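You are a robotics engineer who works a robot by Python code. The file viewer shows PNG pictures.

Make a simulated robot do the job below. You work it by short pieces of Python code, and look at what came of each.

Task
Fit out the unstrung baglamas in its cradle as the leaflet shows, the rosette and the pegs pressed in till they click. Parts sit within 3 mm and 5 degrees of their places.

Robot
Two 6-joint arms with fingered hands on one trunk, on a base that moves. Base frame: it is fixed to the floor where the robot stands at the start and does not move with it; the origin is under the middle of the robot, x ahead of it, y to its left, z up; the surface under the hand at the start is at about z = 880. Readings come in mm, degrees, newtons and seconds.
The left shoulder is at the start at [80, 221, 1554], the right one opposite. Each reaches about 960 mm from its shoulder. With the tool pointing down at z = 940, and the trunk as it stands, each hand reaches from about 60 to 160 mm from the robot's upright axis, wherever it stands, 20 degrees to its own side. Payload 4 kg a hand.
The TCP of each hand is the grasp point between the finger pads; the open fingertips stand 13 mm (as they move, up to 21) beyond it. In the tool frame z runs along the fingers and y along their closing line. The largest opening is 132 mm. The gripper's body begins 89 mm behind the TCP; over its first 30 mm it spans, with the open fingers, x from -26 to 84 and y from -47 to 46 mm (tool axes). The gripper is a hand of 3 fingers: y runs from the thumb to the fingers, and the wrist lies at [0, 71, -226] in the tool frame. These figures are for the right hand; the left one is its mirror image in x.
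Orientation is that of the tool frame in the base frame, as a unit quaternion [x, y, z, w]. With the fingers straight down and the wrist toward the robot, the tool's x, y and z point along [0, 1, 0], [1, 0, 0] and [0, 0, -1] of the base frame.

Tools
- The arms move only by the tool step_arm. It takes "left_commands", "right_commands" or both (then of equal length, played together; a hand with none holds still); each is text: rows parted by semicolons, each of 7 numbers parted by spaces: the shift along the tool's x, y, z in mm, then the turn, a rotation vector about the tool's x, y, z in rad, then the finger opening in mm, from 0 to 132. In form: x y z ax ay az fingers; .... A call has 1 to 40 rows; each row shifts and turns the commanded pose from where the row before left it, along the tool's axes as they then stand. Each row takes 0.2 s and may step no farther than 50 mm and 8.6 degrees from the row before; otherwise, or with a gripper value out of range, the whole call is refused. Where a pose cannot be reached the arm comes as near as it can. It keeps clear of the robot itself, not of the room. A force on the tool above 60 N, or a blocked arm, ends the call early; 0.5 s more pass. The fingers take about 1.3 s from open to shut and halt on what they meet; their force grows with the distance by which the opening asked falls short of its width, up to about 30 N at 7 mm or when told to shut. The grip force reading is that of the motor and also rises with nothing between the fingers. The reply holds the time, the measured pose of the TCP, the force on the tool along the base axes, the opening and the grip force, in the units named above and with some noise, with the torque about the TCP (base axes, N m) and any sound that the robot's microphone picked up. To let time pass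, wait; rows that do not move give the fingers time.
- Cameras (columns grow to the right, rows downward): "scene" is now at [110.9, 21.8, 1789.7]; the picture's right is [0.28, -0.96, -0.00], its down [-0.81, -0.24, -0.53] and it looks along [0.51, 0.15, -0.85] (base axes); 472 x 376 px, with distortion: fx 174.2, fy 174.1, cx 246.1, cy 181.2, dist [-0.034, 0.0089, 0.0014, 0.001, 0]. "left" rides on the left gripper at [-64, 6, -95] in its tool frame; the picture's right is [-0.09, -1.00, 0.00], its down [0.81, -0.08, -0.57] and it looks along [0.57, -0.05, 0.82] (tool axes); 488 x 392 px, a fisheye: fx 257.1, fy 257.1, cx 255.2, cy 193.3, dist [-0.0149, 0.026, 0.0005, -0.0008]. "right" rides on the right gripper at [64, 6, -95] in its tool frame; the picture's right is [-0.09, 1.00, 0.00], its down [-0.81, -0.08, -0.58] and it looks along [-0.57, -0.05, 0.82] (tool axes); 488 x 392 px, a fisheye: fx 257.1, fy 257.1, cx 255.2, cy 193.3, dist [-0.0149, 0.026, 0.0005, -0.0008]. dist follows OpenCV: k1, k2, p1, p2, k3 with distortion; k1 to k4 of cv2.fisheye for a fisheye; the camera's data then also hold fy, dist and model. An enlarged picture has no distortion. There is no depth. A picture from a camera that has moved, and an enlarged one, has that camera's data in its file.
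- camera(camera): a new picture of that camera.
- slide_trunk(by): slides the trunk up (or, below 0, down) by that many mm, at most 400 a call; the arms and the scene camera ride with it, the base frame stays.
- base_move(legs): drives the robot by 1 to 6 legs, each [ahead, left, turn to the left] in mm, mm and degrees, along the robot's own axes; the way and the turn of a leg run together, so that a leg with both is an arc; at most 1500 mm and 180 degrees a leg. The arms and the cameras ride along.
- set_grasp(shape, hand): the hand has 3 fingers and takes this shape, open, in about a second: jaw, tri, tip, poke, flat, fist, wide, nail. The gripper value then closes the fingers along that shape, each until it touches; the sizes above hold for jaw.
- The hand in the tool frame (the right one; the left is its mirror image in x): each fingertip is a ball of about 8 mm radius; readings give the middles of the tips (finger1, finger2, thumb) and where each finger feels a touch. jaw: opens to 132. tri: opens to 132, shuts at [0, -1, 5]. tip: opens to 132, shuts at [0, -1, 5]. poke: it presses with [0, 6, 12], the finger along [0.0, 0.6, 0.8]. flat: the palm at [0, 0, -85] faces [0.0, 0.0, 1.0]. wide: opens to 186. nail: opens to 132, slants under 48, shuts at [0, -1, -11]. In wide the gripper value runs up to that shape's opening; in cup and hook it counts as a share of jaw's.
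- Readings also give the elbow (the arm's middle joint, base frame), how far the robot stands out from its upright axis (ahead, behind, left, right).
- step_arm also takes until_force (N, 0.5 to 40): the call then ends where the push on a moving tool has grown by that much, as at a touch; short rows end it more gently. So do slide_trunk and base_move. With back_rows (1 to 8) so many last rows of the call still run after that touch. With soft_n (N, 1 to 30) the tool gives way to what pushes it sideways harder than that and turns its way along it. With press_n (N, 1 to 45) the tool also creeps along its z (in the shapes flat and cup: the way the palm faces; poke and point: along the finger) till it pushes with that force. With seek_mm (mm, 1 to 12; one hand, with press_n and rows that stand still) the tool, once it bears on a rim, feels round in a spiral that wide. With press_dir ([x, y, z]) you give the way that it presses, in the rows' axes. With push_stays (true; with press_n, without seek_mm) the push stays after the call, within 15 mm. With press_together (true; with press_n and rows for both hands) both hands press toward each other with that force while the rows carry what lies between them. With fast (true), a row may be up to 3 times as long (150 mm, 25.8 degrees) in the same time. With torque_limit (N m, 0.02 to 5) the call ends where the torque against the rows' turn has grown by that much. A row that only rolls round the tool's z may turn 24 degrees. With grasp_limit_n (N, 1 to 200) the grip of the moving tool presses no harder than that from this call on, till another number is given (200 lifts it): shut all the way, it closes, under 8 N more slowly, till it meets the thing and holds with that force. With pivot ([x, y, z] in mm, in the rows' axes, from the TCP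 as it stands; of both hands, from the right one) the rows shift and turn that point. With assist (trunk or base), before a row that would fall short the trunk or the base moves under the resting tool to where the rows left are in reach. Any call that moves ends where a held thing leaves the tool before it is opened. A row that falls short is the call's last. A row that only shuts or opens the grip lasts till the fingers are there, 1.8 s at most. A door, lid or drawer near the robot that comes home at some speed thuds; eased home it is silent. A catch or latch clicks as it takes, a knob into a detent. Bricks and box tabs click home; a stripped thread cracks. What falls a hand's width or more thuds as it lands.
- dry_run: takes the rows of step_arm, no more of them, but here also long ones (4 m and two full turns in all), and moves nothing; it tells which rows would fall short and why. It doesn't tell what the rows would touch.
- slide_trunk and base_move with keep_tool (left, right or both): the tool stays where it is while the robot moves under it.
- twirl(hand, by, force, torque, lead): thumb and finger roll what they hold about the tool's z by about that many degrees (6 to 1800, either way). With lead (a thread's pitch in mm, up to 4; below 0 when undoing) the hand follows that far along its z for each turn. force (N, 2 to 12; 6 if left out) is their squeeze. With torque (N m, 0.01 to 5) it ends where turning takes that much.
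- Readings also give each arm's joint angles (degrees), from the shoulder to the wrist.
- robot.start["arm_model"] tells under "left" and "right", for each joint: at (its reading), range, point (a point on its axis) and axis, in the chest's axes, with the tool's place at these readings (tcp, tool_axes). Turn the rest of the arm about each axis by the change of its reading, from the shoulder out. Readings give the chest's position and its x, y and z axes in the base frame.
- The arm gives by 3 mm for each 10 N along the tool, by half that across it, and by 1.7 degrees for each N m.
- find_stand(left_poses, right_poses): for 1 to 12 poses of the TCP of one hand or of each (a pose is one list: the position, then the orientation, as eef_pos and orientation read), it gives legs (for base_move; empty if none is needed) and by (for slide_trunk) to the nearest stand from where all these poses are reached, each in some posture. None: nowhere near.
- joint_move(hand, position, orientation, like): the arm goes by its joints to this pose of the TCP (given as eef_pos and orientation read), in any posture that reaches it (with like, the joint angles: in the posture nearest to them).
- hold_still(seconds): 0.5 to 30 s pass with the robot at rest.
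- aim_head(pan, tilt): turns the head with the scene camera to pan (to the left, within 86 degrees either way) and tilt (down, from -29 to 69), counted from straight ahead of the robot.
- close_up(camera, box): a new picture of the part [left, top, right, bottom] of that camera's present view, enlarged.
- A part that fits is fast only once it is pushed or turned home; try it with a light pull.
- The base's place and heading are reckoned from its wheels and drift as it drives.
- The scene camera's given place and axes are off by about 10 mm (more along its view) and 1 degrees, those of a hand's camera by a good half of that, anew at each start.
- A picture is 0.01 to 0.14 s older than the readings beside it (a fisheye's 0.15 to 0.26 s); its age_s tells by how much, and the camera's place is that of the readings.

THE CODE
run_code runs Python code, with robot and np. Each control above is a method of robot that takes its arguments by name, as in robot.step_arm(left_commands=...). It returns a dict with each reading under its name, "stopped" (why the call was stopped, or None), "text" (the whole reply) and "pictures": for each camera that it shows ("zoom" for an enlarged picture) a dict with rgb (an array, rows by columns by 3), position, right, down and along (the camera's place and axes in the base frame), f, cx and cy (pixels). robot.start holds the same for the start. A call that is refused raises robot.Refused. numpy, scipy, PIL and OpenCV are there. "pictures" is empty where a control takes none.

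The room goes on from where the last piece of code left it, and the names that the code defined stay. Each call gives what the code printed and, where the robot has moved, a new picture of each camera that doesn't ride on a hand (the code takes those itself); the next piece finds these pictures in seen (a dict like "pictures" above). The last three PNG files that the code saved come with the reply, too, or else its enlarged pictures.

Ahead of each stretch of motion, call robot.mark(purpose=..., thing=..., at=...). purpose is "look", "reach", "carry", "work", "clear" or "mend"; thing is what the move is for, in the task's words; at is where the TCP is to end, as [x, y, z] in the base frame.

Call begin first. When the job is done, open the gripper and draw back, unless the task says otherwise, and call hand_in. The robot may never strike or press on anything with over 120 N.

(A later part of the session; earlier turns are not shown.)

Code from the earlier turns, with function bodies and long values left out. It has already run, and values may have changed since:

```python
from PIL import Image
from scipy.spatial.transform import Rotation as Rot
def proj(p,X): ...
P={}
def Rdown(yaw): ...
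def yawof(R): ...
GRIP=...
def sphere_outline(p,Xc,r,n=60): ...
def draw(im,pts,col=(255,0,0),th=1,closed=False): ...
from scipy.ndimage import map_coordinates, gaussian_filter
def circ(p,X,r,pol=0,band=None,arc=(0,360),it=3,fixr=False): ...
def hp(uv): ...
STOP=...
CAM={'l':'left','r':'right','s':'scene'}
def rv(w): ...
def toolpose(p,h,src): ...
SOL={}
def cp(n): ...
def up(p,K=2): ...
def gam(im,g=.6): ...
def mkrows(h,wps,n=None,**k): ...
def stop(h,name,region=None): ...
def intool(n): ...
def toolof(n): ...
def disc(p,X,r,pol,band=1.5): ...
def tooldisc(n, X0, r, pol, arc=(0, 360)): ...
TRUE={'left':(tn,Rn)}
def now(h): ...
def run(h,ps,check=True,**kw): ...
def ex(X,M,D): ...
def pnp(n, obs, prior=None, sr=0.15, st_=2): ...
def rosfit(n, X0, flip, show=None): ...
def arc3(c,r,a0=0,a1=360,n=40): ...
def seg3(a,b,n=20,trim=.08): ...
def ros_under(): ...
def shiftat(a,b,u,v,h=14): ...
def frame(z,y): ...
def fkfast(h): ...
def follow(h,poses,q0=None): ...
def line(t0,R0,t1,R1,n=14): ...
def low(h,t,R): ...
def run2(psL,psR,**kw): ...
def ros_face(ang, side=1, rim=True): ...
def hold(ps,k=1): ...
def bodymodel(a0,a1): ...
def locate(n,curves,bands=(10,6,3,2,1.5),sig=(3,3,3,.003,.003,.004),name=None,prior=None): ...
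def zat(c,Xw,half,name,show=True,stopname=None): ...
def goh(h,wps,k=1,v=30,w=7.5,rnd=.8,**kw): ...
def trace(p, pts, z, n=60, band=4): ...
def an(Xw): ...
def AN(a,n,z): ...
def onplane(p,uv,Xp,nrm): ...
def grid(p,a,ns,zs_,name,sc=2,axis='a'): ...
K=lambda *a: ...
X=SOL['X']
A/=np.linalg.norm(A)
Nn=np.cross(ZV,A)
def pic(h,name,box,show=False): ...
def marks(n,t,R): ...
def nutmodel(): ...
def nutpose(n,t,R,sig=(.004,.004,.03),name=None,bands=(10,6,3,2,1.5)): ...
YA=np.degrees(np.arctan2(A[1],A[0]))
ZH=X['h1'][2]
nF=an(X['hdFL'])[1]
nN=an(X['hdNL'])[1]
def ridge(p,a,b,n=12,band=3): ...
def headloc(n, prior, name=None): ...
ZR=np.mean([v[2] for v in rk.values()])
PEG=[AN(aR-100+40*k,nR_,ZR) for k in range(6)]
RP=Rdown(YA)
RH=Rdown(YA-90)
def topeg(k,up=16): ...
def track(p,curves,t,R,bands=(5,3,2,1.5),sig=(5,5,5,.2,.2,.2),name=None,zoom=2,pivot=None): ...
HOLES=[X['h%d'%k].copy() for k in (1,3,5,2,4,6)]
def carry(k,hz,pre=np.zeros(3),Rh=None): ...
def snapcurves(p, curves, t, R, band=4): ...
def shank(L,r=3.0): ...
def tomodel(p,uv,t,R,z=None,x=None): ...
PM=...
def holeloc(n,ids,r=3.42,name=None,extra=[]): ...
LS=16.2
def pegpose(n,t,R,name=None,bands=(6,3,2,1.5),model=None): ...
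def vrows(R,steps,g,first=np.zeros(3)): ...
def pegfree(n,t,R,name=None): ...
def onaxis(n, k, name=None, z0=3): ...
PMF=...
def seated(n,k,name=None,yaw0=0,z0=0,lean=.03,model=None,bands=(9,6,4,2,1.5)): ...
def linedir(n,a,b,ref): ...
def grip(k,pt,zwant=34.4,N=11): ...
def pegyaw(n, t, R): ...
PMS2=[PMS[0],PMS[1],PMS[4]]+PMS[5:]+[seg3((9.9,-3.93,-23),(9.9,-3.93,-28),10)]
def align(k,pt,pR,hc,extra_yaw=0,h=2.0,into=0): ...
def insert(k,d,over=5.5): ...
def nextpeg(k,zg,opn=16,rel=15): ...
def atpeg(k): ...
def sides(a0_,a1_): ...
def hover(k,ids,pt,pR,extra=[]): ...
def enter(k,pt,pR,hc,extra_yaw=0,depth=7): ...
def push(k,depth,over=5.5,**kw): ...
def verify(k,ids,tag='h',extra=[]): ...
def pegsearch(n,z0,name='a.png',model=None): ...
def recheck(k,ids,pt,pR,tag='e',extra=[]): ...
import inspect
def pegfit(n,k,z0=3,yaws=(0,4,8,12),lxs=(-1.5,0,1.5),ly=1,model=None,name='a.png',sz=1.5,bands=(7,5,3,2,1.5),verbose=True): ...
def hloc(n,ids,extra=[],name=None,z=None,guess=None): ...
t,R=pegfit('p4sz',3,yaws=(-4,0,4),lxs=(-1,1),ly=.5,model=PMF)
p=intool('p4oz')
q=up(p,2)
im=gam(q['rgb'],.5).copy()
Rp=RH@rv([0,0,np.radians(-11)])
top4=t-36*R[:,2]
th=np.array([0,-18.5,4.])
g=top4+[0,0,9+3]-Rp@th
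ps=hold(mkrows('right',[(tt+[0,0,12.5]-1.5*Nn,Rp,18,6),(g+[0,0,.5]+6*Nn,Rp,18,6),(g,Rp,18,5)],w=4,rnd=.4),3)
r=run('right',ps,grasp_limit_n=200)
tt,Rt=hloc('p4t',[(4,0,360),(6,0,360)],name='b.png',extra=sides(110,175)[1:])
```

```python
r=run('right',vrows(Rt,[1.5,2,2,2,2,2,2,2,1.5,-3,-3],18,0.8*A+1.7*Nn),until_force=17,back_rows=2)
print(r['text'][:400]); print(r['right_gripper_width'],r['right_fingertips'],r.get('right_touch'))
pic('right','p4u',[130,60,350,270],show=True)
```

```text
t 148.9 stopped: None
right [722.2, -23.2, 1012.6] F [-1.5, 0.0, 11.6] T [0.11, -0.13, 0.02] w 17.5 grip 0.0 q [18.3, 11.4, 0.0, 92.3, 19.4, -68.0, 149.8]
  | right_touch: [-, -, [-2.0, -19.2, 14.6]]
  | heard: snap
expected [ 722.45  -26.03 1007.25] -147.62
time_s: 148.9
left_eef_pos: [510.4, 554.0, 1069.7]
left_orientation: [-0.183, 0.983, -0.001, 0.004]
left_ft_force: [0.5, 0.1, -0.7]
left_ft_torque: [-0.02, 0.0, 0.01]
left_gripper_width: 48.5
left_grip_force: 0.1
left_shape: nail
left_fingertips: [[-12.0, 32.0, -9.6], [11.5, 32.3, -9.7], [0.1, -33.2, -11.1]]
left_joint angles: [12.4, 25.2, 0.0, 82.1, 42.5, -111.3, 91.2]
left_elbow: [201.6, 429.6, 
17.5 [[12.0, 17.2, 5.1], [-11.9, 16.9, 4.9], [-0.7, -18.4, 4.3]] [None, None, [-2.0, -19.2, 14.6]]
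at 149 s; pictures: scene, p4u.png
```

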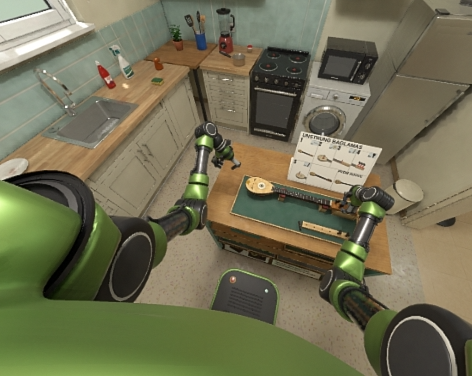

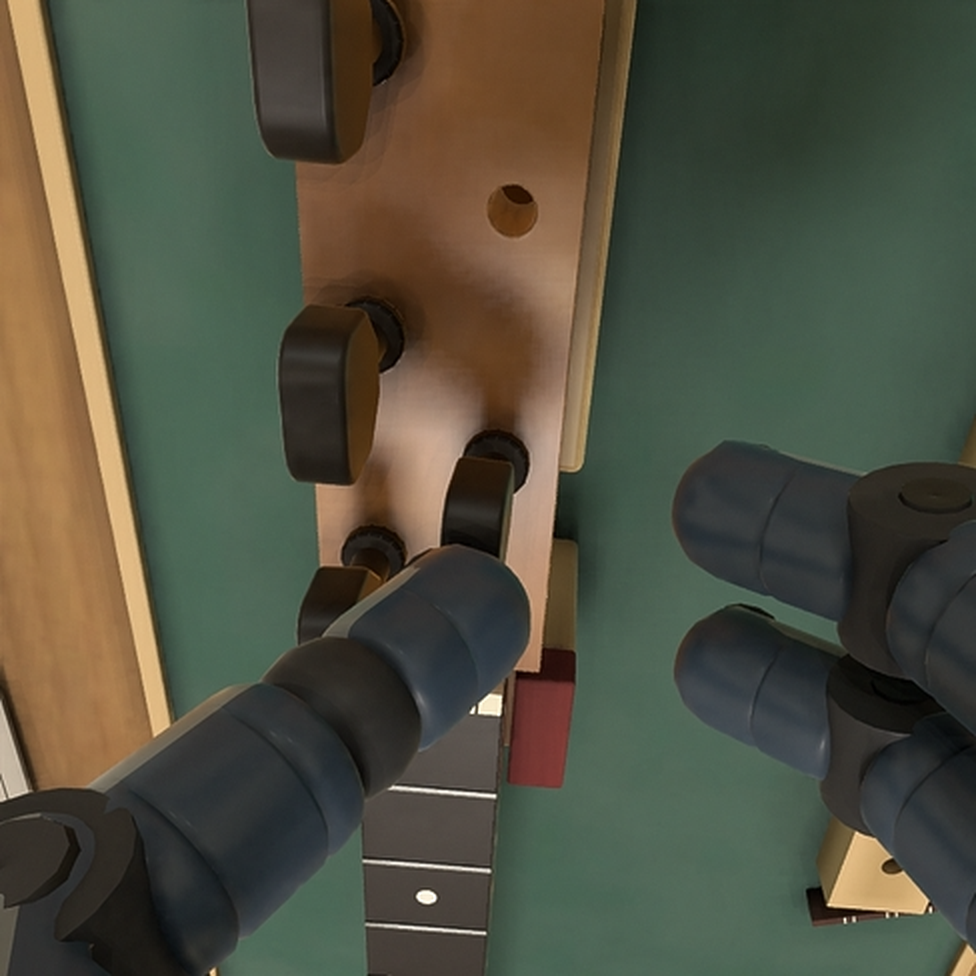

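```python
def nextpeg2(k,zg,opn=16):
    tt,Rt=TRUE['right']; g=PEG[k].copy(); g[2]=zg; a0_,n0_,_=an(tt); a1_,n1_,_=an(g); y0=yawof(Rt)
    wps=[(np.r_[tt[:2],1021],Rt,GRIP['right'],14),(AN(a0_+.45*(a1_-a0_),-70,1016),Rdown(YA-45),opn,26),(AN(a1_-.06*(a1_-a0_),n1_+8,982),Rdown(YA-8),opn,26),(g+[0,0,20],RP,opn,18),(g,RP,opn,11)]
    ps=hold(mkrows('right',wps,w=7.5,rnd=.7),2); q,m=follow('right',ps); print('rows',len(ps)-1,'margin',round(m,1),np.round(q[-1]))
    return ps,g
ps,g=nextpeg2(4,ZR+34)
for p_,R_,o in ps: print(np.round(an(p_),1),round(yawof(R_)),end=' | ')
robot.mark(purpose='reach',thing='peg 5',at=g.tolist())
r=run('right',ps)
if r: pt,pR=atpeg(4)
```

```text
rows 18 margin 4.0 [  28.   11.   81.   37. -109.   70.]
[ 108.3  -27.4 1007.2] -148 | [ 108.3  -27.4 1008.7] -148 | [ 108.5  -28.5 1014.9] -147 | [ 109.2  -33.9 1019.5] -142 | [ 110.5  -42.9 1019.2] -135 | [ 111.8  -52.4 1018.1] -128 | [ 113.2  -62.  1016.8] -120 | [ 114.5  -71.8 1013.9] -112 | [ 115.8  -82.2 1008. ] -105 | [ 117.1  -92.9 1001. ] -97 | [ 118.5 -103.5  994.1] -90 | [ 119.8 -114.   986.8] -82 | [ 120.9 -123.3  976.4] -75 | [ 121.4 -128.7  963. ] -70 | [ 121.6 -129.9  951.6] -69 | [ 121.6 -130.   945.3] -69 | [ 121.6 -130.   944.2] -69 | [ 121.6 -130.   944.2] -69 | [ 121.6 -130.   944.2] -69 | t 152.9 stopped: None
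right [632.5, -72.8, 943.1] F [0.4, 0.5, -0.3] T [0.01, 0.0, 0.03] w 15.5 grip 0.0 q [28.2, 10.4, 0.0, 82.5, 37.2, -109.3, 69.9]
  | left_mean force: [-0.17, -0.16, -0.17]
  | right_mean force: [0.12, 0.38, 0.06]
expected [631.73 -75.7  944.16] -68.65
locate p5a [632.41 -73.86 943.84] yaw -68.8 d [-0.09 -1.06  0.74] [-0.01  0.01 -0.  ] res 0.14
peg [-1.61  1.24 33.78] [ 0.58 -0.09  0.31] tip [-1.63  1.08 49.98] 0.29
at 153 s; pictures: scene, b.png, a.png
```

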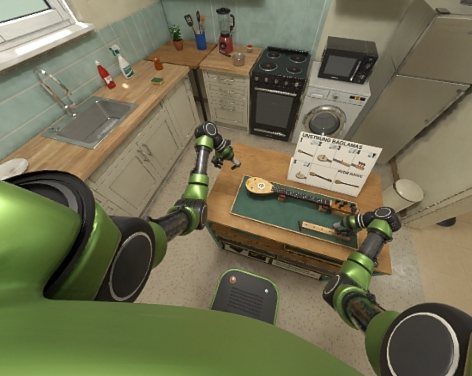

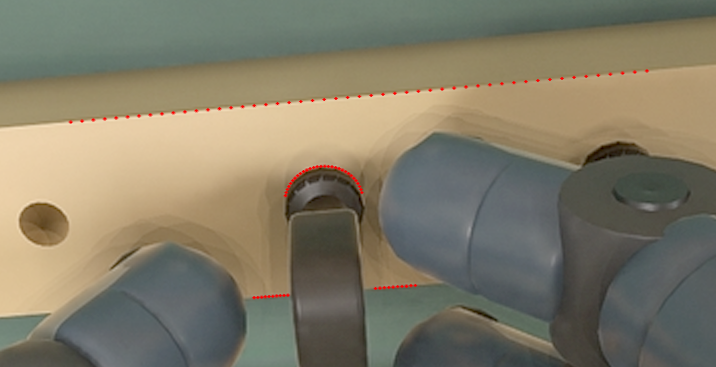

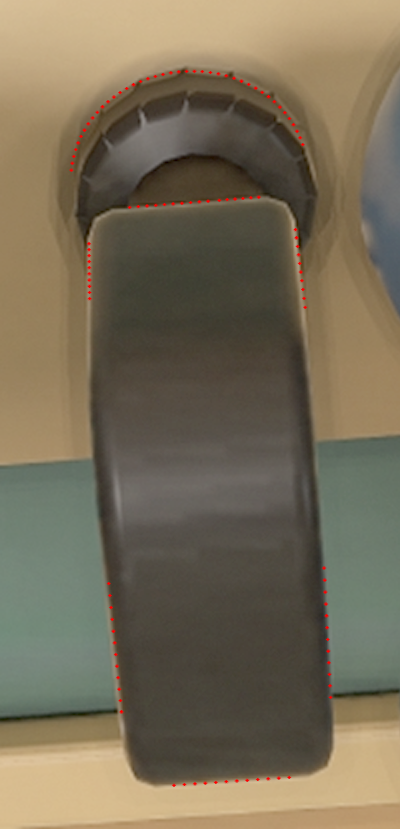

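```python
r=run('right','%.2f %.2f %.2f 0 0 0 16; 0 0 0 0 0 0 16; 0 0 0 0 0 0 16'%(pt[0]-.2,pt[1],pt[2]-35.3))
pt,pR=atpeg(4); print(r['right_fingertips'])
```

```text
t 153.6 stopped: None
right [630.9, -74.9, 945.0] F [-0.3, -0.4, 0.7] T [-0.02, 0.0, -0.03] w 15.5 grip 0.0 q [28.4, 10.1, 0.0, 83.0, 37.2, -109.7, 69.9]
  | left_mean force: [-0.04, 0.05, -0.17]
  | right_mean force: [0.36, -0.22, 0.75]
expected [631.17 -75.67 945.36] -68.8
locate p5a [630.64 -74.93 944.59] yaw -68.78 d [-0.26 -0.03 -0.41] [ 0.   -0.01 -0.  ] res 0.16
peg [ 0.53  0.89 34.33] [0.52 0.02 0.21] tip [ 0.53  0.75 50.53] 0.26
[[11.9, 16.2, 6.7], [-12.1, 16.1, 4.8], [-0.4, -16.2, 4.6]]
at 154 s; pictures: scene, b.png, a.png
```

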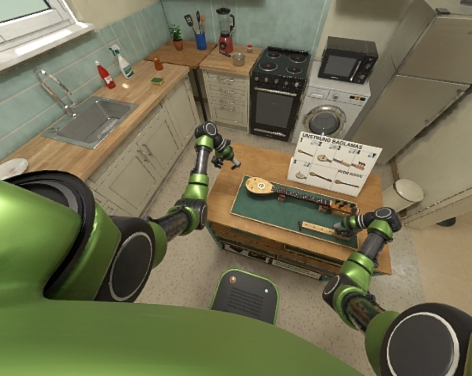

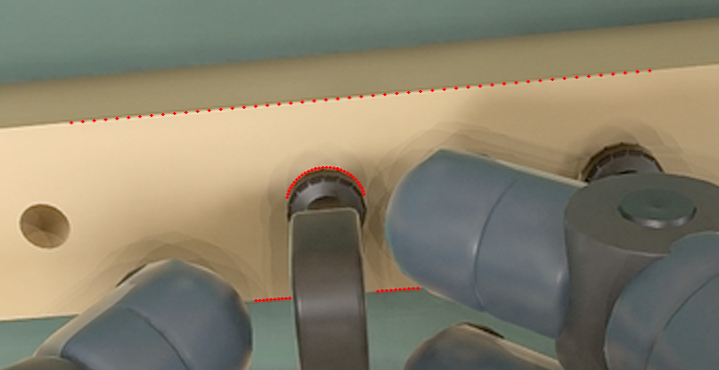

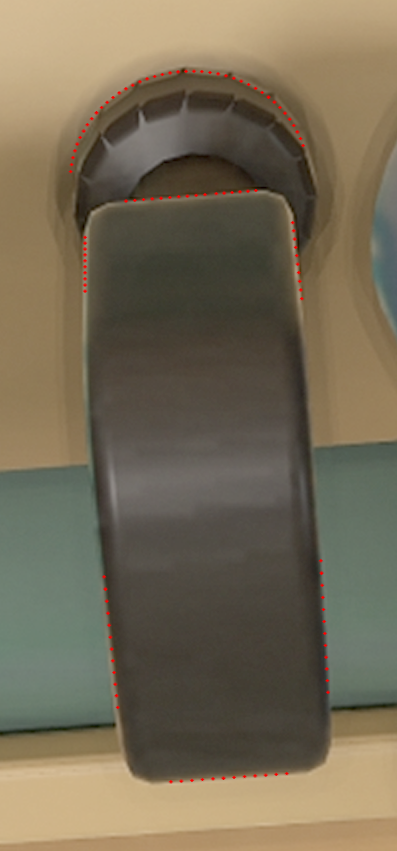

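```python
r=run('right','0.25 0.9 -0.8 0 0 0 12; 0 0 0 0 0 0 0',grasp_limit_n=7); print(r['right_fingertips'],r.get('right_touch'))
pic('right','p5g',[225,135,295,215])
PMK=[PM[0],PM[1],PM[4],seg3((9.9,-3.93,-23.4),(9.9,-3.93,-27.6),10)]
pt,pR=pegpose('p5g',np.array([0.3,-.3,35.2]),np.eye(3),name='a.png',bands=(8,5,3,2,1.5),model=PMK); print(pegyaw('p5g',pt,pR),'head',pt-31*pR[:,2])
```

```text
t 155.0 stopped: None
right [631.4, -75.4, 946.1] F [-0.1, -0.4, -1.0] T [-0.02, 0.02, -0.02] w 5.6 grip 7.0 q [28.6, 10.3, 0.0, 83.0, 37.2, -109.9, 69.9]
  | right_touch: [[11.2, 2.5, 4.4], [-9.0, 4.8, 5.6], [1.3, -3.0, 4.2]]
expected [631.2  -75.68 945.39] -68.78
[[12.2, 8.8, 5.0], [-10.8, 10.1, 4.6], [0.4, -10.7, 2.4]] [[11.2, 2.5, 4.4], [-9.0, 4.8, 5.6], [1.3, -3.0, 4.2]]
peg [-0.17 -0.73 35.09] [ 1.61 -0.91 -4.46] tip [-0.44 -1.17 51.28] 0.27
[-0.43 -0.49] head [0.36 0.12 4.1 ]
at 155 s; pictures: scene, a.png
```

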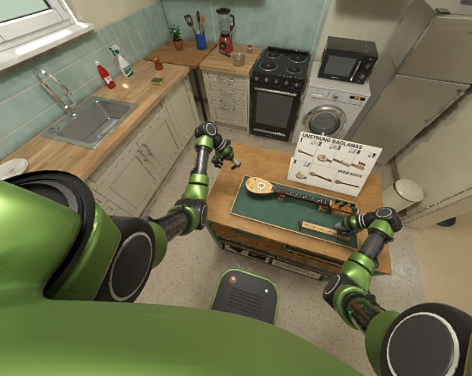

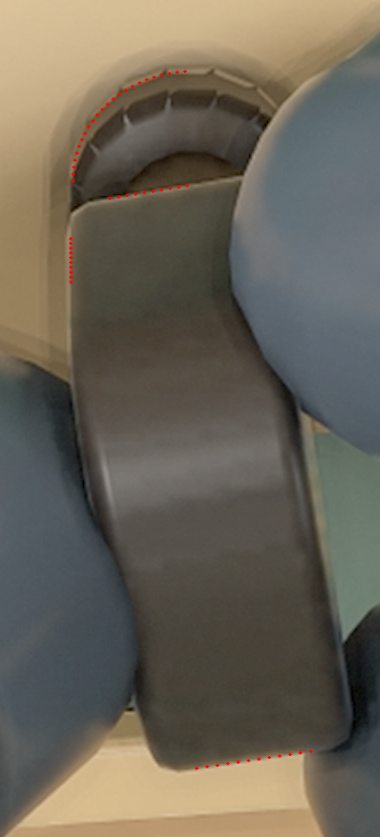

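```python
pR=pR@rv([0,0,np.radians(-.45)])
tip=pt+LS*pR[:,2]; Rh=RH@rv([0,0,np.radians(4.9)])
r=carry(4,5.,pre=np.array([tip[0],tip[1],tip[2]]),Rh=Rh)
print(r['right_fingertips'],r.get('right_touch'))
pic('right','p5c',[150,30,370,240]); pic('right','p5d',[225,120,295,215])
pt,pR=pegsearch('p5d',35.1)
tt,Rt=hloc('p5c',[(6,0,360)],name='b.png',extra=sides(150,195)[1:]+[seg3(AN(197.13,-17,ZH),AN(197.13,15,ZH),20),arc3(X['h4'],3.42,YA-80,YA+80,20)],z='p5d')
```

```text
rows 21 margin 4.0 [ 20.  15.  88.  10. -65. 165.]
t 159.3 stopped: None
right [751.3, -53.0, 1018.5] F [-0.3, 0.9, -0.4] T [0.01, -0.02, 0.0] w 5.6 grip 7.1 q [19.9, 14.5, 0.0, 89.5, 10.3, -65.3, 164.3]
  | left_mean force: [-0.26, -0.04, -0.1]
  | right_mean force: [-0.25, -0.11, -0.36]
  | right_touch: [[11.0, 3.1, 5.2], [-8.7, 5.2, 5.4], [1.6, -4.1, 3.4]]
expected [ 750.15  -52.24 1018.17] -163.55
[[12.2, 8.8, 5.0], [-10.8, 10.1, 4.6], [0.4, -10.7, 2.4]] [[11.0, 3.1, 5.2], [-8.7, 5.2, 5.4], [1.6, -4.1, 3.4]]
peg [ 0.2  -2.01 34.95] [ 3.93 -0.35 -5.31] tip [ 0.05 -3.11 51.11] 0.17
edges [-0.05 -0.38]
locate p5c [ 749.73  -52.59 1014.94] yaw -163.14 d [-1.57  0.41 -3.56] [0.   0.01 0.08] res 0.18
an [ 143.    -11.64 1014.94] [-0.16 -0.05  4.49]
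at 159 s; pictures: scene, a.png, b.png
```

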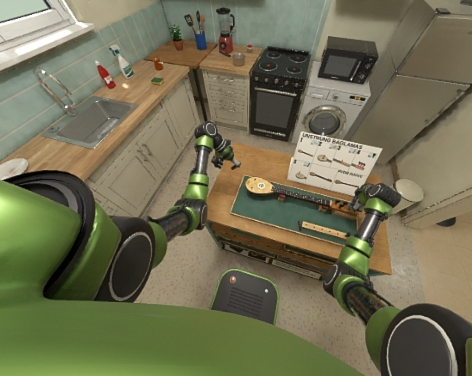

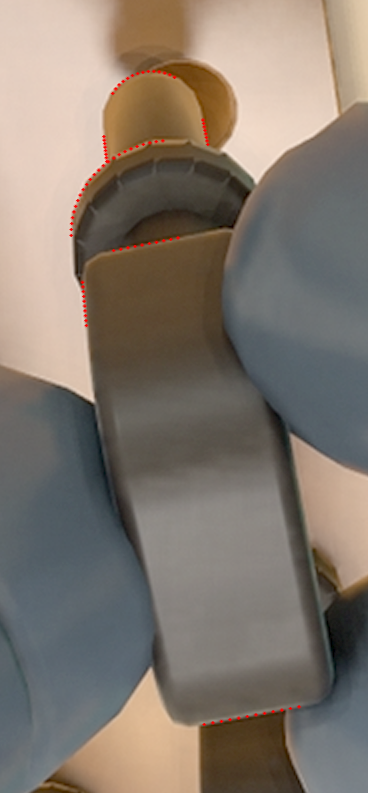

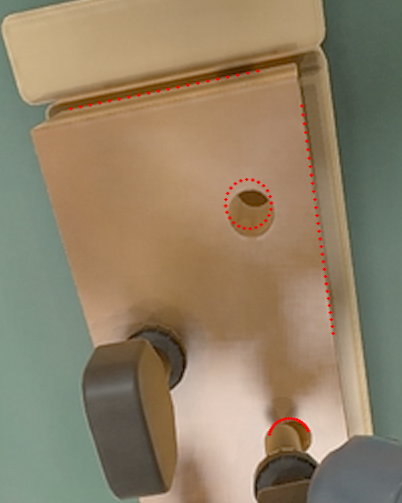

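```python
tt,Rt=hloc('p5c',[(6,0,360)],name='b.png',extra=[seg3(AN(150,nN,ZH),AN(192,nN,ZH),30),seg3(AN(178,nF,ZH),AN(193,nF,ZH),20),arc3(X['h4'],3.42,YA-110,YA+10,20)],z='p5d',guess=[750.3,-52.4,1017.8])
c,r_,e=circ(cp('p5d'),HOLES[4],3.43,0,band=.7,arc=(YA-140,YA+0),fixr=True); print('hole seen',an(c)-an(HOLES[4]),round(e,3))
print('tip-hole',an(tt+Rt@(pt+LS*pR[:,2]))-an(c),'lean/turn',np.degrees(Rot.from_matrix(RH.T@Rt@pR).as_rotvec()))
q=up(cp('p5d'),2); im=gam(q['rgb'],.6).copy(); draw(im,proj(q,arc3(c,3.43,0,360,60)[0])); Image.fromarray(im).save('a.png')
```

```text
locate p5c [ 750.67  -54.45 1018.43] yaw -163.46 d [-0.63 -1.45 -0.07] [ 0.07  0.05 -0.24] res 0.22
an [ 145.07  -11.44 1018.43] [-0.18 -0.12  4.81]
hole seen [ 0.   -0.17  0.  ] 0.019
tip-hole [2.75 1.58 5.42] lean/turn [ 3.77 -0.31 -0.71]
at 159 s; pictures: b.png, a.png
```

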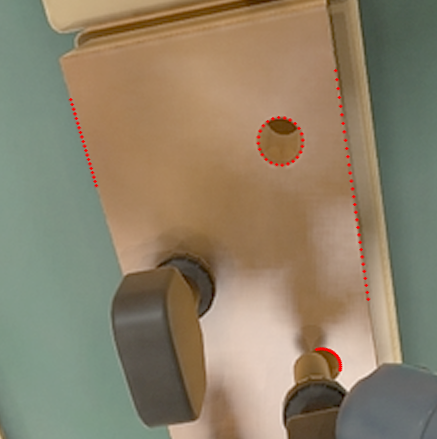

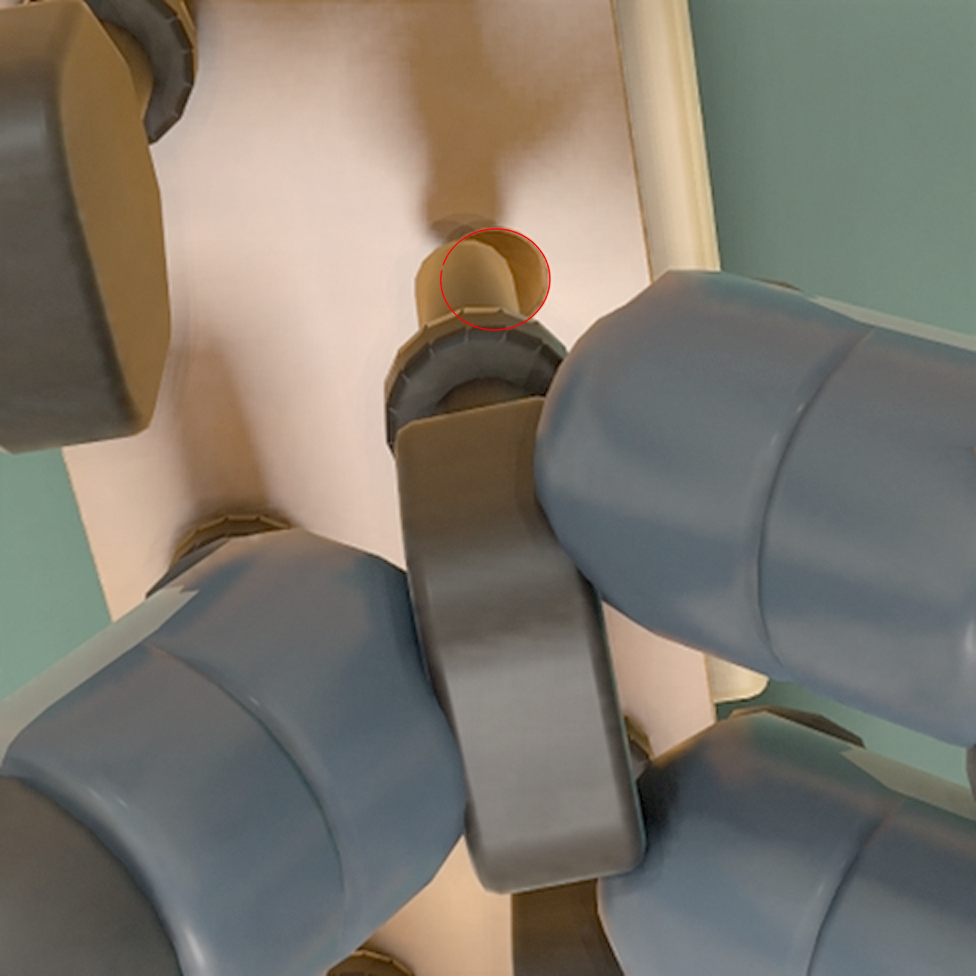

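```python
r=align(4,pt,pR,c-0.4*A,h=2.0)
def chk(k,tag,pt,pR,ids,extra):
    n='p%d%s'%(k+1,tag); z=n+'z'; pic('right',n,[150,30,370,240]); pic('right',z,[225,120,295,215])
    pt,pR=pegpose(z,pt,pR,name='a.png',bands=(5,3,2,1.5),model=PMS2); dy=pegyaw(z,pt,pR); print('edges',dy); pR=pR@rv([0,0,np.radians(dy.mean())])
    tt,Rt=hloc(n,ids,extra=extra,name='b.png',z=z,guess=TRUE['right'][0]); d=an(tt+Rt@(pt+LS*pR[:,2]))-an(HOLES[k])
    print('tip-hole',d,'lean/turn',np.degrees(Rot.from_matrix(RH.T@Rt@pR).as_rotvec())); return pt,pR,d
EX5=[seg3(AN(150,nN,ZH),AN(192,nN,ZH),30),seg3(AN(178,nF,ZH),AN(193,nF,ZH),20)]
pt,pR,d=chk(4,'e',pt,pR,[(6,0,360)],EX5+[arc3(X['h4'],3.42,YA-60,YA+60,20)])
```

```text
t 160.6 stopped: None
right [751.6, -48.4, 1015.1] F [-1.0, 0.8, 0.2] T [-0.04, 0.01, -0.02] w 5.6 grip 7.1 q [18.6, 16.7, 0.0, 86.5, 7.5, -67.5, 166.9]
  | left_mean force: [0.0, -0.18, 0.19]
  | right_mean force: [-0.17, 0.44, 0.11]
  | right_touch: [[10.7, 3.4, 5.4], [-9.0, 5.4, 4.7], [1.1, -3.9, 4.1]]
expected [ 751.09  -50.59 1015.08] -164.2
peg [ 0.23 -2.04 34.9 ] [ 4.01 -0.37 -5.33] tip [ 0.07 -3.17 51.06] 0.17
edges [-0.11 -0.34]
locate p5e [ 751.03  -49.99 1014.52] yaw -164.31 d [-0.57 -1.59 -0.58] [0.12 0.09 0.03] res 0.2
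an [ 141.05   -9.47 1014.52] [-3.87  0.1   5.65]
tip-hole [-1.15  0.12  1.48] lean/turn [ 0.15 -0.25  0.11]
at 161 s; pictures: scene, a.png, b.png
```

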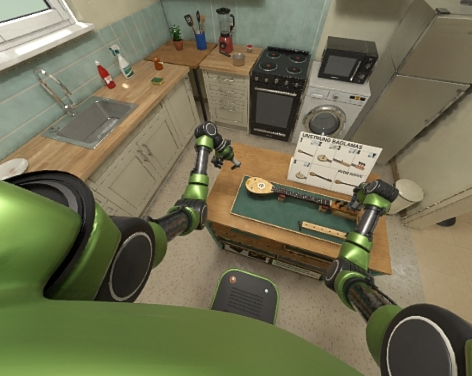

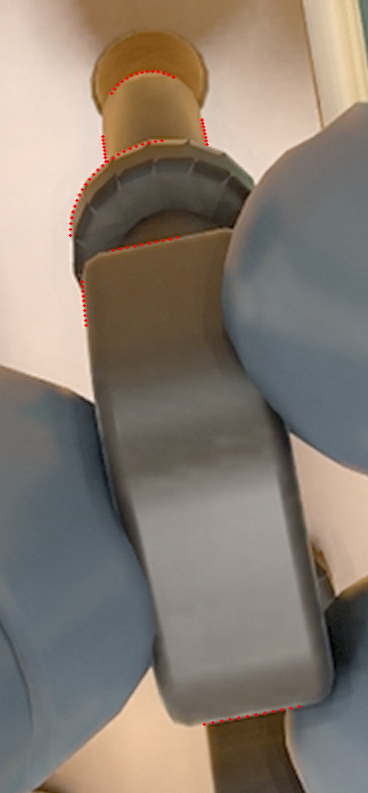

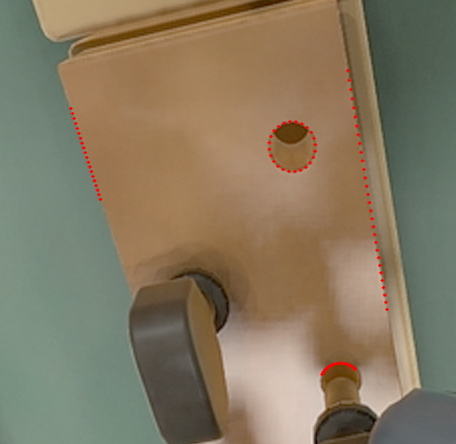

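```python
r=insert(4,d+np.array([-.25,0,0]))
print(r['right_fingertips'],r.get('right_touch'))
pic('right','p5f',[150,30,370,240]); pic('right','p5fz',[225,120,295,215])
pt,pR=pegpose('p5fz',pt,pR,name='a.png',bands=(5,3,2,1.5),model=PMK); dy=pegyaw('p5fz',pt,pR); print('edges',dy); pR=pR@rv([0,0,np.radians(dy.mean())])
tt,Rt=hloc('p5f',[(6,0,360)],extra=EX5,name='b.png',z='p5fz',guess=TRUE['right'][0]); d=an(tt+Rt@(pt+LS*pR[:,2]))-an(HOLES[4])
print('tip-hole',d,'lean/turn',np.degrees(Rot.from_matrix(RH.T@Rt@pR).as_rotvec()))
```

```text
t 162.3 stopped: None
right [751.1, -49.0, 1008.6] F [0.0, 0.0, 2.4] T [-0.01, 0.01, -0.01] w 5.7 grip 7.2 q [18.8, 16.6, 0.0, 85.4, 7.7, -66.4, 166.6]
  | right_touch: [[11.0, 3.2, 3.4], [-8.4, 5.2, 4.9], [1.7, -3.3, 3.4]]
expected [ 751.43  -51.34 1006.03] -164.31
[[12.2, 8.8, 5.0], [-12.6, 9.4, 5.7], [0.4, -10.7, 2.4]] [[11.0, 3.2, 3.4], [-8.4, 5.2, 4.9], [1.7, -3.3, 3.4]]
peg [ 0.06 -2.32 34.79] [ 3.56 -0.38 -4.87] tip [-0.09 -3.32 50.96] 0.32
edges [-1.42 -1.04]
locate p5f [ 750.71  -50.92 1007.79] yaw -164.27 d [-0.39 -1.92 -0.81] [-0.01 -0.03  0.13] res 0.14
an [ 141.8   -10.11 1007.79] [-3.65  0.31  5.6 ]
tip-hole [-0.35 -0.16 -5.16] lean/turn [-0.08 -0.05 -0.49]
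at 162 s; pictures: scene, a.png, b.png
```

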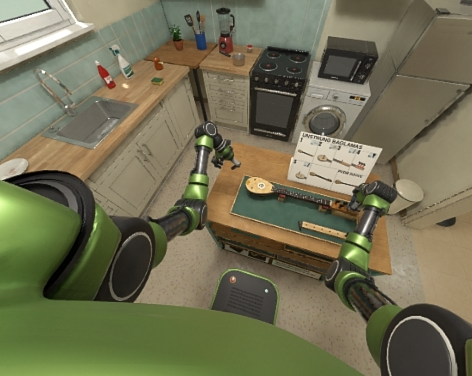

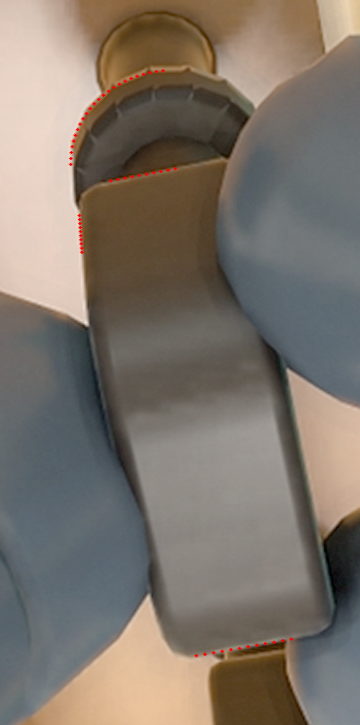

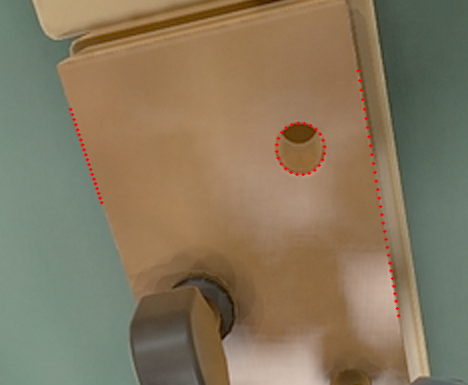

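```python
r=run('right',vrows(Rt,[2.8,3.2,3.0,0,-2.5,-1.7,0],0,0.3*A),grasp_limit_n=9)
print(r['right_fingertips'],r.get('right_touch'))
pic('right','p5h',[150,30,370,240]); pic('right','p5hz',[225,125,300,215])
tt,Rt=hloc('p5h',[(6,0,360)],extra=EX5,name='b.png',z='p5hz',guess=TRUE['right'][0])
out=[]
for z0 in (2,4,6,8):
    t,R,e=track(cp('p5hz'),PMK,HOLES[4]+[0,0,z0],RH,bands=(8,5,3,2,1.5),sig=(.25,.25,2,.03,.03,.15)); out.append((e,t,R)); print(z0,np.round(an(t)-an(HOLES[4]),2),np.round(np.degrees(Rot.from_matrix(RH.T@R).as_rotvec()),2),round(e,2))
e,t,R=min(out,key=lambda o:o[0]); t,R,e=track(cp('p5hz'),PMK,t,R,bands=(3,2,1.5),sig=(.25,.25,2,.03,.03,.15),name='a.png'); print('edges',pegyaw('p5hz',Rt.T@(t-tt),Rt.T@R),'in tool',Rt.T@(t-tt),Rt.T@(t-31*R[:,2]-tt))
```

```text
t 163.7 stopped: None
right [752.1, -48.5, 1001.2] F [-0.8, 1.2, 1.2] T [0.01, 0.03, 0.0] w 5.6 grip 8.7 q [18.8, 16.7, 0.0, 84.3, 7.8, -65.4, 166.4]
  | right_touch: [[10.6, 3.3, 3.8], [-9.5, 5.8, 5.2], [0.9, -4.5, 3.3]]
expected [ 750.81  -51.18 1003.  ] -164.27
[[12.2, 8.8, 5.0], [-12.6, 9.4, 5.7], [0.9, -10.0, 2.8]] [[10.6, 3.3, 3.8], [-9.5, 5.8, 5.2], [0.9, -4.5, 3.3]]
locate p5h [ 751.86  -50.95 1000.85] yaw -164.36 d [-0.24 -2.45 -0.35] [0.06 0.03 0.07] res 0.14
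an [ 142.25   -9.06 1000.85] [-3.71  0.23  5.7 ]
2 [-0.19  0.08  3.88] [-0.55 -3.44  0.53] 0.35
4 [0.29 0.02 4.67] [-0.82 -0.1  -0.41] 0.11
6 [0.17 0.02 4.14] [-1.21  2.78 -0.82] 0.24
8 [0.23 0.06 6.73] [-1.17  2.55 -0.68] 0.21
edges [ 0.17 -0.19] in tool [ 0.39 -1.44 34.26] [0.62 0.11 3.3 ]
at 164 s; pictures: scene, b.png, a.png
```

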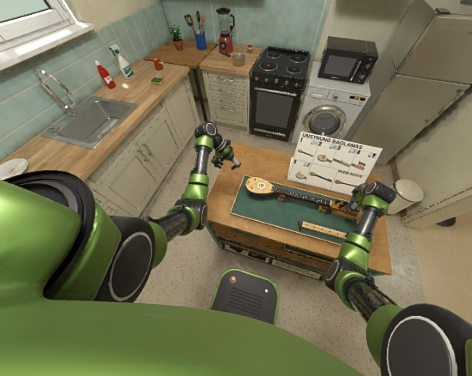

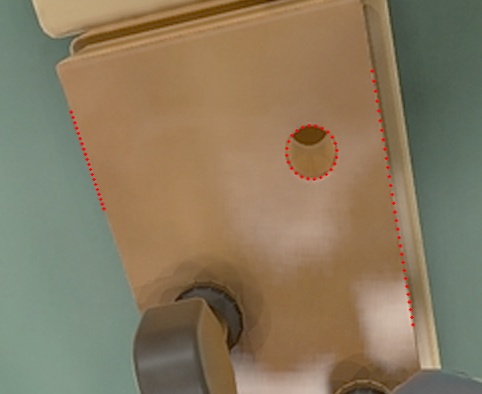

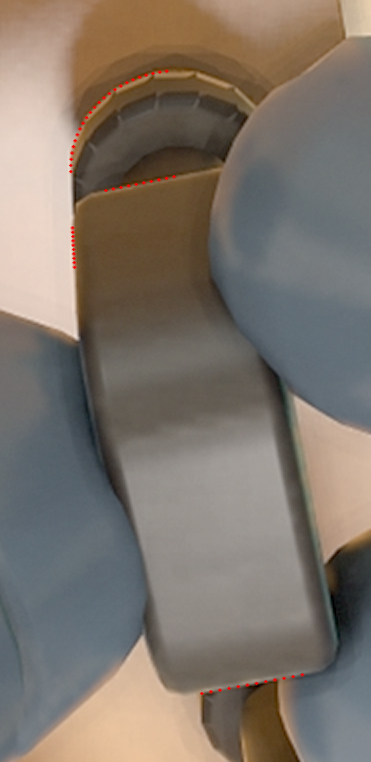

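```python
r=run('right',vrows(Rt,[3.2,3.8,3.8,0,-2.5,-1.8],0,-0.4*Nn),grasp_limit_n=9.5)
print(r['right_fingertips'],r.get('right_touch'))
def seatchk(k,tag,ids,extra,z0s=(0,1.5,3),yaw0=0,model=None):
    n='p%d%s'%(k+1,tag); z=n+'z'; pic('right',n,[150,30,370,240]); pic('right',z,[225,130,300,220]); model=model or PMK
    tt,Rt=hloc(n,ids,extra=extra,name='b.png',z=z); out=[]
    for z0 in z0s:
        t,R,e=track(cp(z),model,HOLES[k]+[0,0,z0],RH@rv([0,0,np.radians(yaw0)]),bands=(8,5,3,2,1.5),sig=(.25,.25,2,.02,.02,.15)); out.append((e,t,R)); print(z0,np.round(an(t)-an(HOLES[k]),2),np.round(np.degrees(Rot.from_matrix(RH.T@R).as_rotvec()),2),round(e,2))
    e,t,R=min(out,key=lambda o:o[0]); t,R,e=track(cp(z),model,t,R,bands=(3,2,1.5),sig=(.25,.25,2,.02,.02,.15),name='a.png'); print('edges',pegyaw(z,Rt.T@(t-tt),Rt.T@R),'in tool',Rt.T@(t-tt),Rt.T@(t-31*R[:,2]-tt)); return t,R
t,R=seatchk(4,'i',[(6,0,360)],EX5)
```

```text
t 165.2 stopped: None
right [751.7, -49.0, 995.7] F [-0.5, 1.9, 1.3] T [0.0, -0.03, -0.01] w 5.9 grip 9.5 q [18.8, 16.5, 0.0, 83.7, 7.8, -64.5, 166.4]
  | right_touch: [[9.7, 3.3, 3.8], [-6.8, 6.8, 4.2], [1.8, -3.1, 3.9]]
expected [751.48 -51.1  994.35] -164.36
[[11.9, 8.7, 3.8], [-11.7, 9.4, 4.0], [0.9, -10.0, 2.8]] [[9.7, 3.3, 3.8], [-6.8, 6.8, 4.2], [1.8, -3.1, 3.9]]
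locate p5i [751.25 -50.25 995.16] yaw -164.45 d [-0.45 -1.25 -0.54] [ 0.   -0.02 -0.01] res 0.16
an [141.38  -9.37 995.16] [-3.72  0.24  5.78]
0 [ 1.17 -0.35  1.97] [ 0.52  1.24 -8.48] 0.22
1.5 [ 0.64 -0.3   3.62] [ 0.9  -1.64 -7.87] 0.16
3 [ 0.22 -0.32  2.41] [-0.48  1.46  6.83] 0.45
edges [ 0.01 -0.08] in tool [ 1.69 -1.26 29.54] [ 2.91  1.14 -1.34]
at 165 s; pictures: scene, b.png, a.png
```

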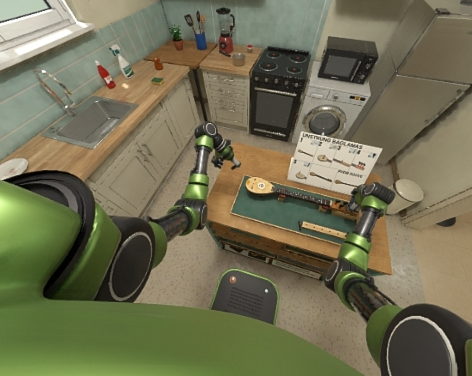

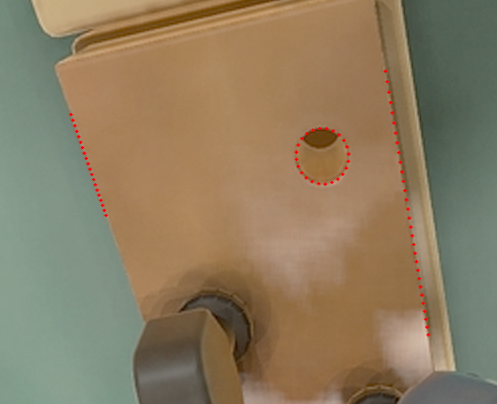

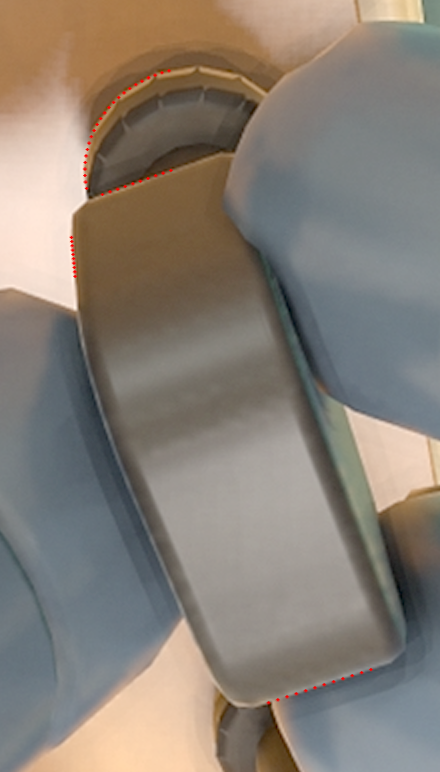

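```python
Rg=RH@rv([0,0,np.radians(-7)]); g=HOLES[4]+[0,0,38.6]+.4*A-.3*Nn
robot.mark(purpose='mend',thing='peg 5: it twisted in the fingers; turn it back in line',at=g.tolist())
r=run('right','0 0 0 0 0 0 16')
ps=hold(mkrows('right',[(g,Rg,16)],v=3,w=5,rnd=.4),3)
r=run('right',ps); print(r['right_gripper_width'],r['right_fingertips'],r.get('right_touch'))
t,R=seatchk(4,'j',[(6,0,360)],EX5,z0s=(2,3,4,5),yaw0=-8,model=PMF)
```

```text
t 166.5 stopped: None
right [751.8, -50.4, 995.9] F [0.1, -0.9, 0.3] T [0.01, 0.01, -0.02] w 14.8 grip 0.0 q [18.8, 16.4, 0.0, 83.7, 7.9, -64.5, 166.2]
  | left_mean force: [-0.01, 0.03, -0.07]
  | right_mean force: [-0.16, 0.94, 0.43]
expected [751.25 -50.25 995.16] -164.45
t 168.3 stopped: None
right [752.1, -52.0, 1001.3] F [-0.8, -0.5, -0.9] T [-0.02, 0.01, 0.03] w 15.8 grip 0.0 q [21.4, 15.3, 0.0, 85.6, 19.2, -65.6, 149.7]
  | left_mean force: [0.23, 0.21, 0.15]
  | right_mean force: [0.25, -0.16, -0.06]
expected [ 751.03  -51.98 1000.49] -151.65
15.8 [[12.1, 14.6, 5.4], [-12.3, 15.2, 5.4], [0.2, -16.0, 3.8]] None
locate p5j [ 751.18  -52.7  1000.85] yaw -151.42 d [-0.92 -0.7  -0.45] [0.   0.   0.18] res 0.16
an [ 143.63  -10.32 1000.85] [-0.25  0.08 -7.23]
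2 [ 0.27 -0.27  4.03] [ 0.37 -0.19 -9.93] 0.5
3 [ 0.28 -0.27  4.03] [ 0.37 -0.19 -9.93] 0.5
4 [ 0.28 -0.27  4.04] [ 0.37 -0.2  -9.93] 0.49
5 [ 1.09 -0.2   5.83] [ 0.43 -0.43 -9.98] 0.37
edges [0.13 3.5 ] in tool [ 0.29 -0.35 32.45] [0.57 0.02 1.45]
at 168 s; pictures: scene, b.png, a.png
```

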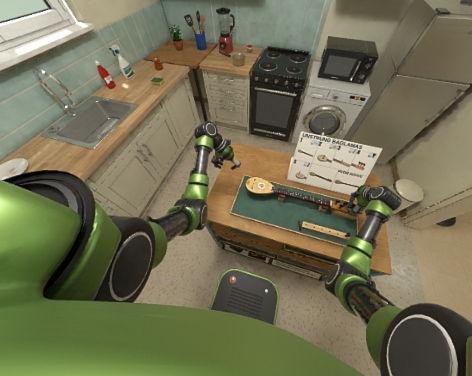

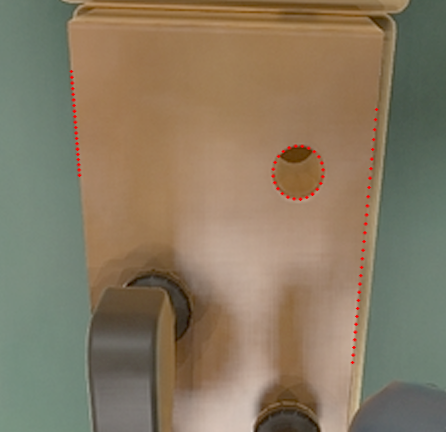

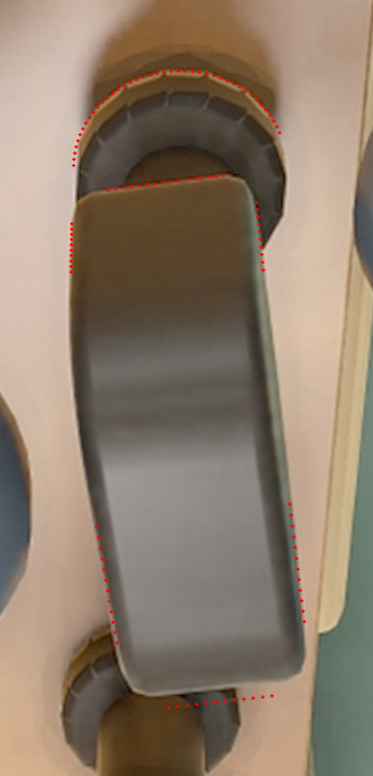

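```python
def score(p,model,t,R):
    Xm=np.vstack([c[0] for c in model]); Tm=np.vstack([c[1] for c in model]); cw=np.concatenate([np.full(len(c[0]),1/len(c[0])) for c in model])
    if '_G' not in p: 
        G=gaussian_filter(np.sqrt(p['rgb'].astype(np.float32)),(1.,1.,0)); p['_G']=np.gradient(G,axis=(0,1))
    gy,gx=p['_G']; Y=t+Xm@R.T; uv=proj(p,Y); tg=proj(p,Y+.01*Tm@R.T)-uv; tg/=np.linalg.norm(tg,axis=1)[:,None]
    iu=np.clip(np.round(uv[:,0]).astype(int),0,gx.shape[1]-1); iv=np.clip(np.round(uv[:,1]).astype(int),0,gx.shape[0]-1)
    return float(np.sqrt(np.linalg.norm(-gx[iv,iu]*tg[:,1,None]+gy[iv,iu]*tg[:,0,None],axis=1))@cw)
def pegin(z,k,z0s=(2,3.5,5),yaws=(0,),model=None,name='a.png',top=3):
    p=cp(z); model=model or PMF; out=[]; tt,Rt=toolof(z)
    for z0 in z0s:
      for y0 in yaws:
        for lx in (-1,1):
          for ly in (-1.5,0,1.5):
            t,R,e=track(p,model,HOLES[k]+[0,0,z0],RH@rv(np.radians([lx,ly,0]))@rv([0,0,np.radians(y0)]),bands=(7,4,2,1.5),sig=(.25,.25,2,.03,.03,.15)); out.append((score(p,model,t,R)-.3*np.sum((t-HOLES[k])[:2]**2),e,t,R))
    out.sort(key=lambda o:-o[0])
    for s,e,t,R in out[:top]: print(round(s,2),np.round(an(t)-an(HOLES[k]),2),np.round(np.degrees(Rot.from_matrix(RH.T@R).as_rotvec()),2),round(e,2))
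    s,e,t,R=out[0]; t,R,e=track(p,model,t,R,bands=(2,1.5),sig=(.25,.25,2,.03,.03,.15),name=name)
    print('edges',pegyaw(z,Rt.T@(t-tt),Rt.T@R),'collar in tool',Rt.T@(t-tt),'head',Rt.T@(t-31*R[:,2]-tt)); return t,R
t,R=pegin('p5jz',4,yaws=(-9,))
```

```text
11.44 [ 0.23 -0.3   3.92] [ 0.15 -0.13 -9.97] 0.21
11.32 [ 0.24 -0.29  3.93] [ 0.19 -0.14 -9.99] 0.21
11.32 [ 0.24 -0.29  3.94] [ 0.19 -0.14 -9.99] 0.21
edges [ 0.18 -1.87] collar in tool [-0.93 -0.38 35.1 ] head [-0.85 -0.2   4.1 ]
at 168 s; pictures: a.png
```

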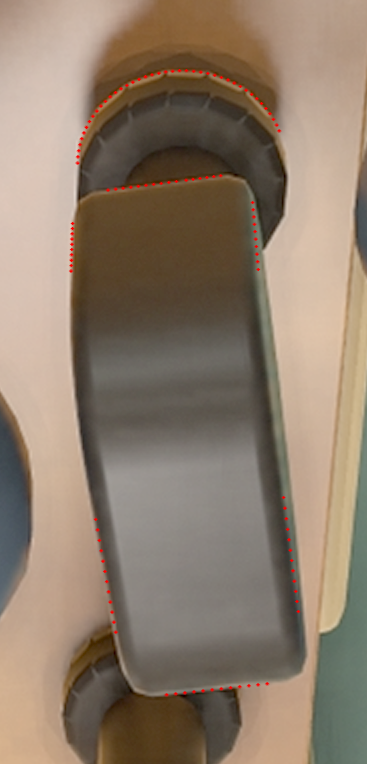

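```python
r=run('right','-0.8 0 0 0 0 0 12; 0 0 0 0 0 0 0; 0 0 0 0 0 0.06 0; 0 0 0 0 0 0.085 0; 0 0 0 0 0 0.055 0; 0 0 0 0 0 0 0; 0 0 0 0 0 0 0; 0 0 0 0 0 0 0',grasp_limit_n=7.5)
print(r['right_gripper_width'],r['right_fingertips'],r.get('right_touch'))
pic('right','p5k',[150,30,370,240]); pic('right','p5kz',[225,130,300,220])
tt,Rt=hloc('p5k',[(6,0,360)],extra=EX5,z='p5kz',name='b.png')
t,R=pegin('p5kz',4,z0s=(3,4.5),yaws=(-5,0),model=PMK)
```

```text
t 170.3 stopped: None
right [750.8, -50.3, 1001.4] F [-0.5, 0.6, -0.6] T [-0.01, 0.01, 0.04] w 12.9 grip 7.2 q [19.7, 14.2, 0.0, 87.0, 10.5, -62.4, 163.6]
  | left_mean force: [-0.19, -0.16, 0.02]
  | right_mean force: [-0.26, -0.23, -0.17]
  | right_touch: [[9.8, 4.2, 3.8], [-9.1, 5.6, 4.9], [1.2, -3.2, 2.0]]
expected [ 750.8   -52.   1000.85] -162.88
12.9 [[12.2, 11.1, 2.6], [-12.2, 11.3, 4.5], [0.0, -11.5, 1.9]] [[9.8, 4.2, 3.8], [-9.1, 5.6, 4.9], [1.2, -3.2, 2.0]]
locate p5k [ 751.79  -51.59 1000.79] yaw -162.89 d [ 0.99 -1.29 -0.61] [ 0.   -0.01  0.15] res 0.18
an [ 142.82   -9.35 1000.79] [0.06 0.34 4.24]
5.83 [-0.19 -0.02  4.03] [ 0.14 -0.47  0.45] 0.13
5.82 [ 0.05 -0.08  3.76] [-0.13  0.35  0.68] 0.15
5.81 [ 0.04 -0.08  3.74] [-0.16  0.36  0.77] 0.15
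edges [-0.19  0.25] collar in tool [-0.68  0.67 34.9 ] head [-0.25  0.65  3.9 ]
at 170 s; pictures: scene, b.png, a.png
```

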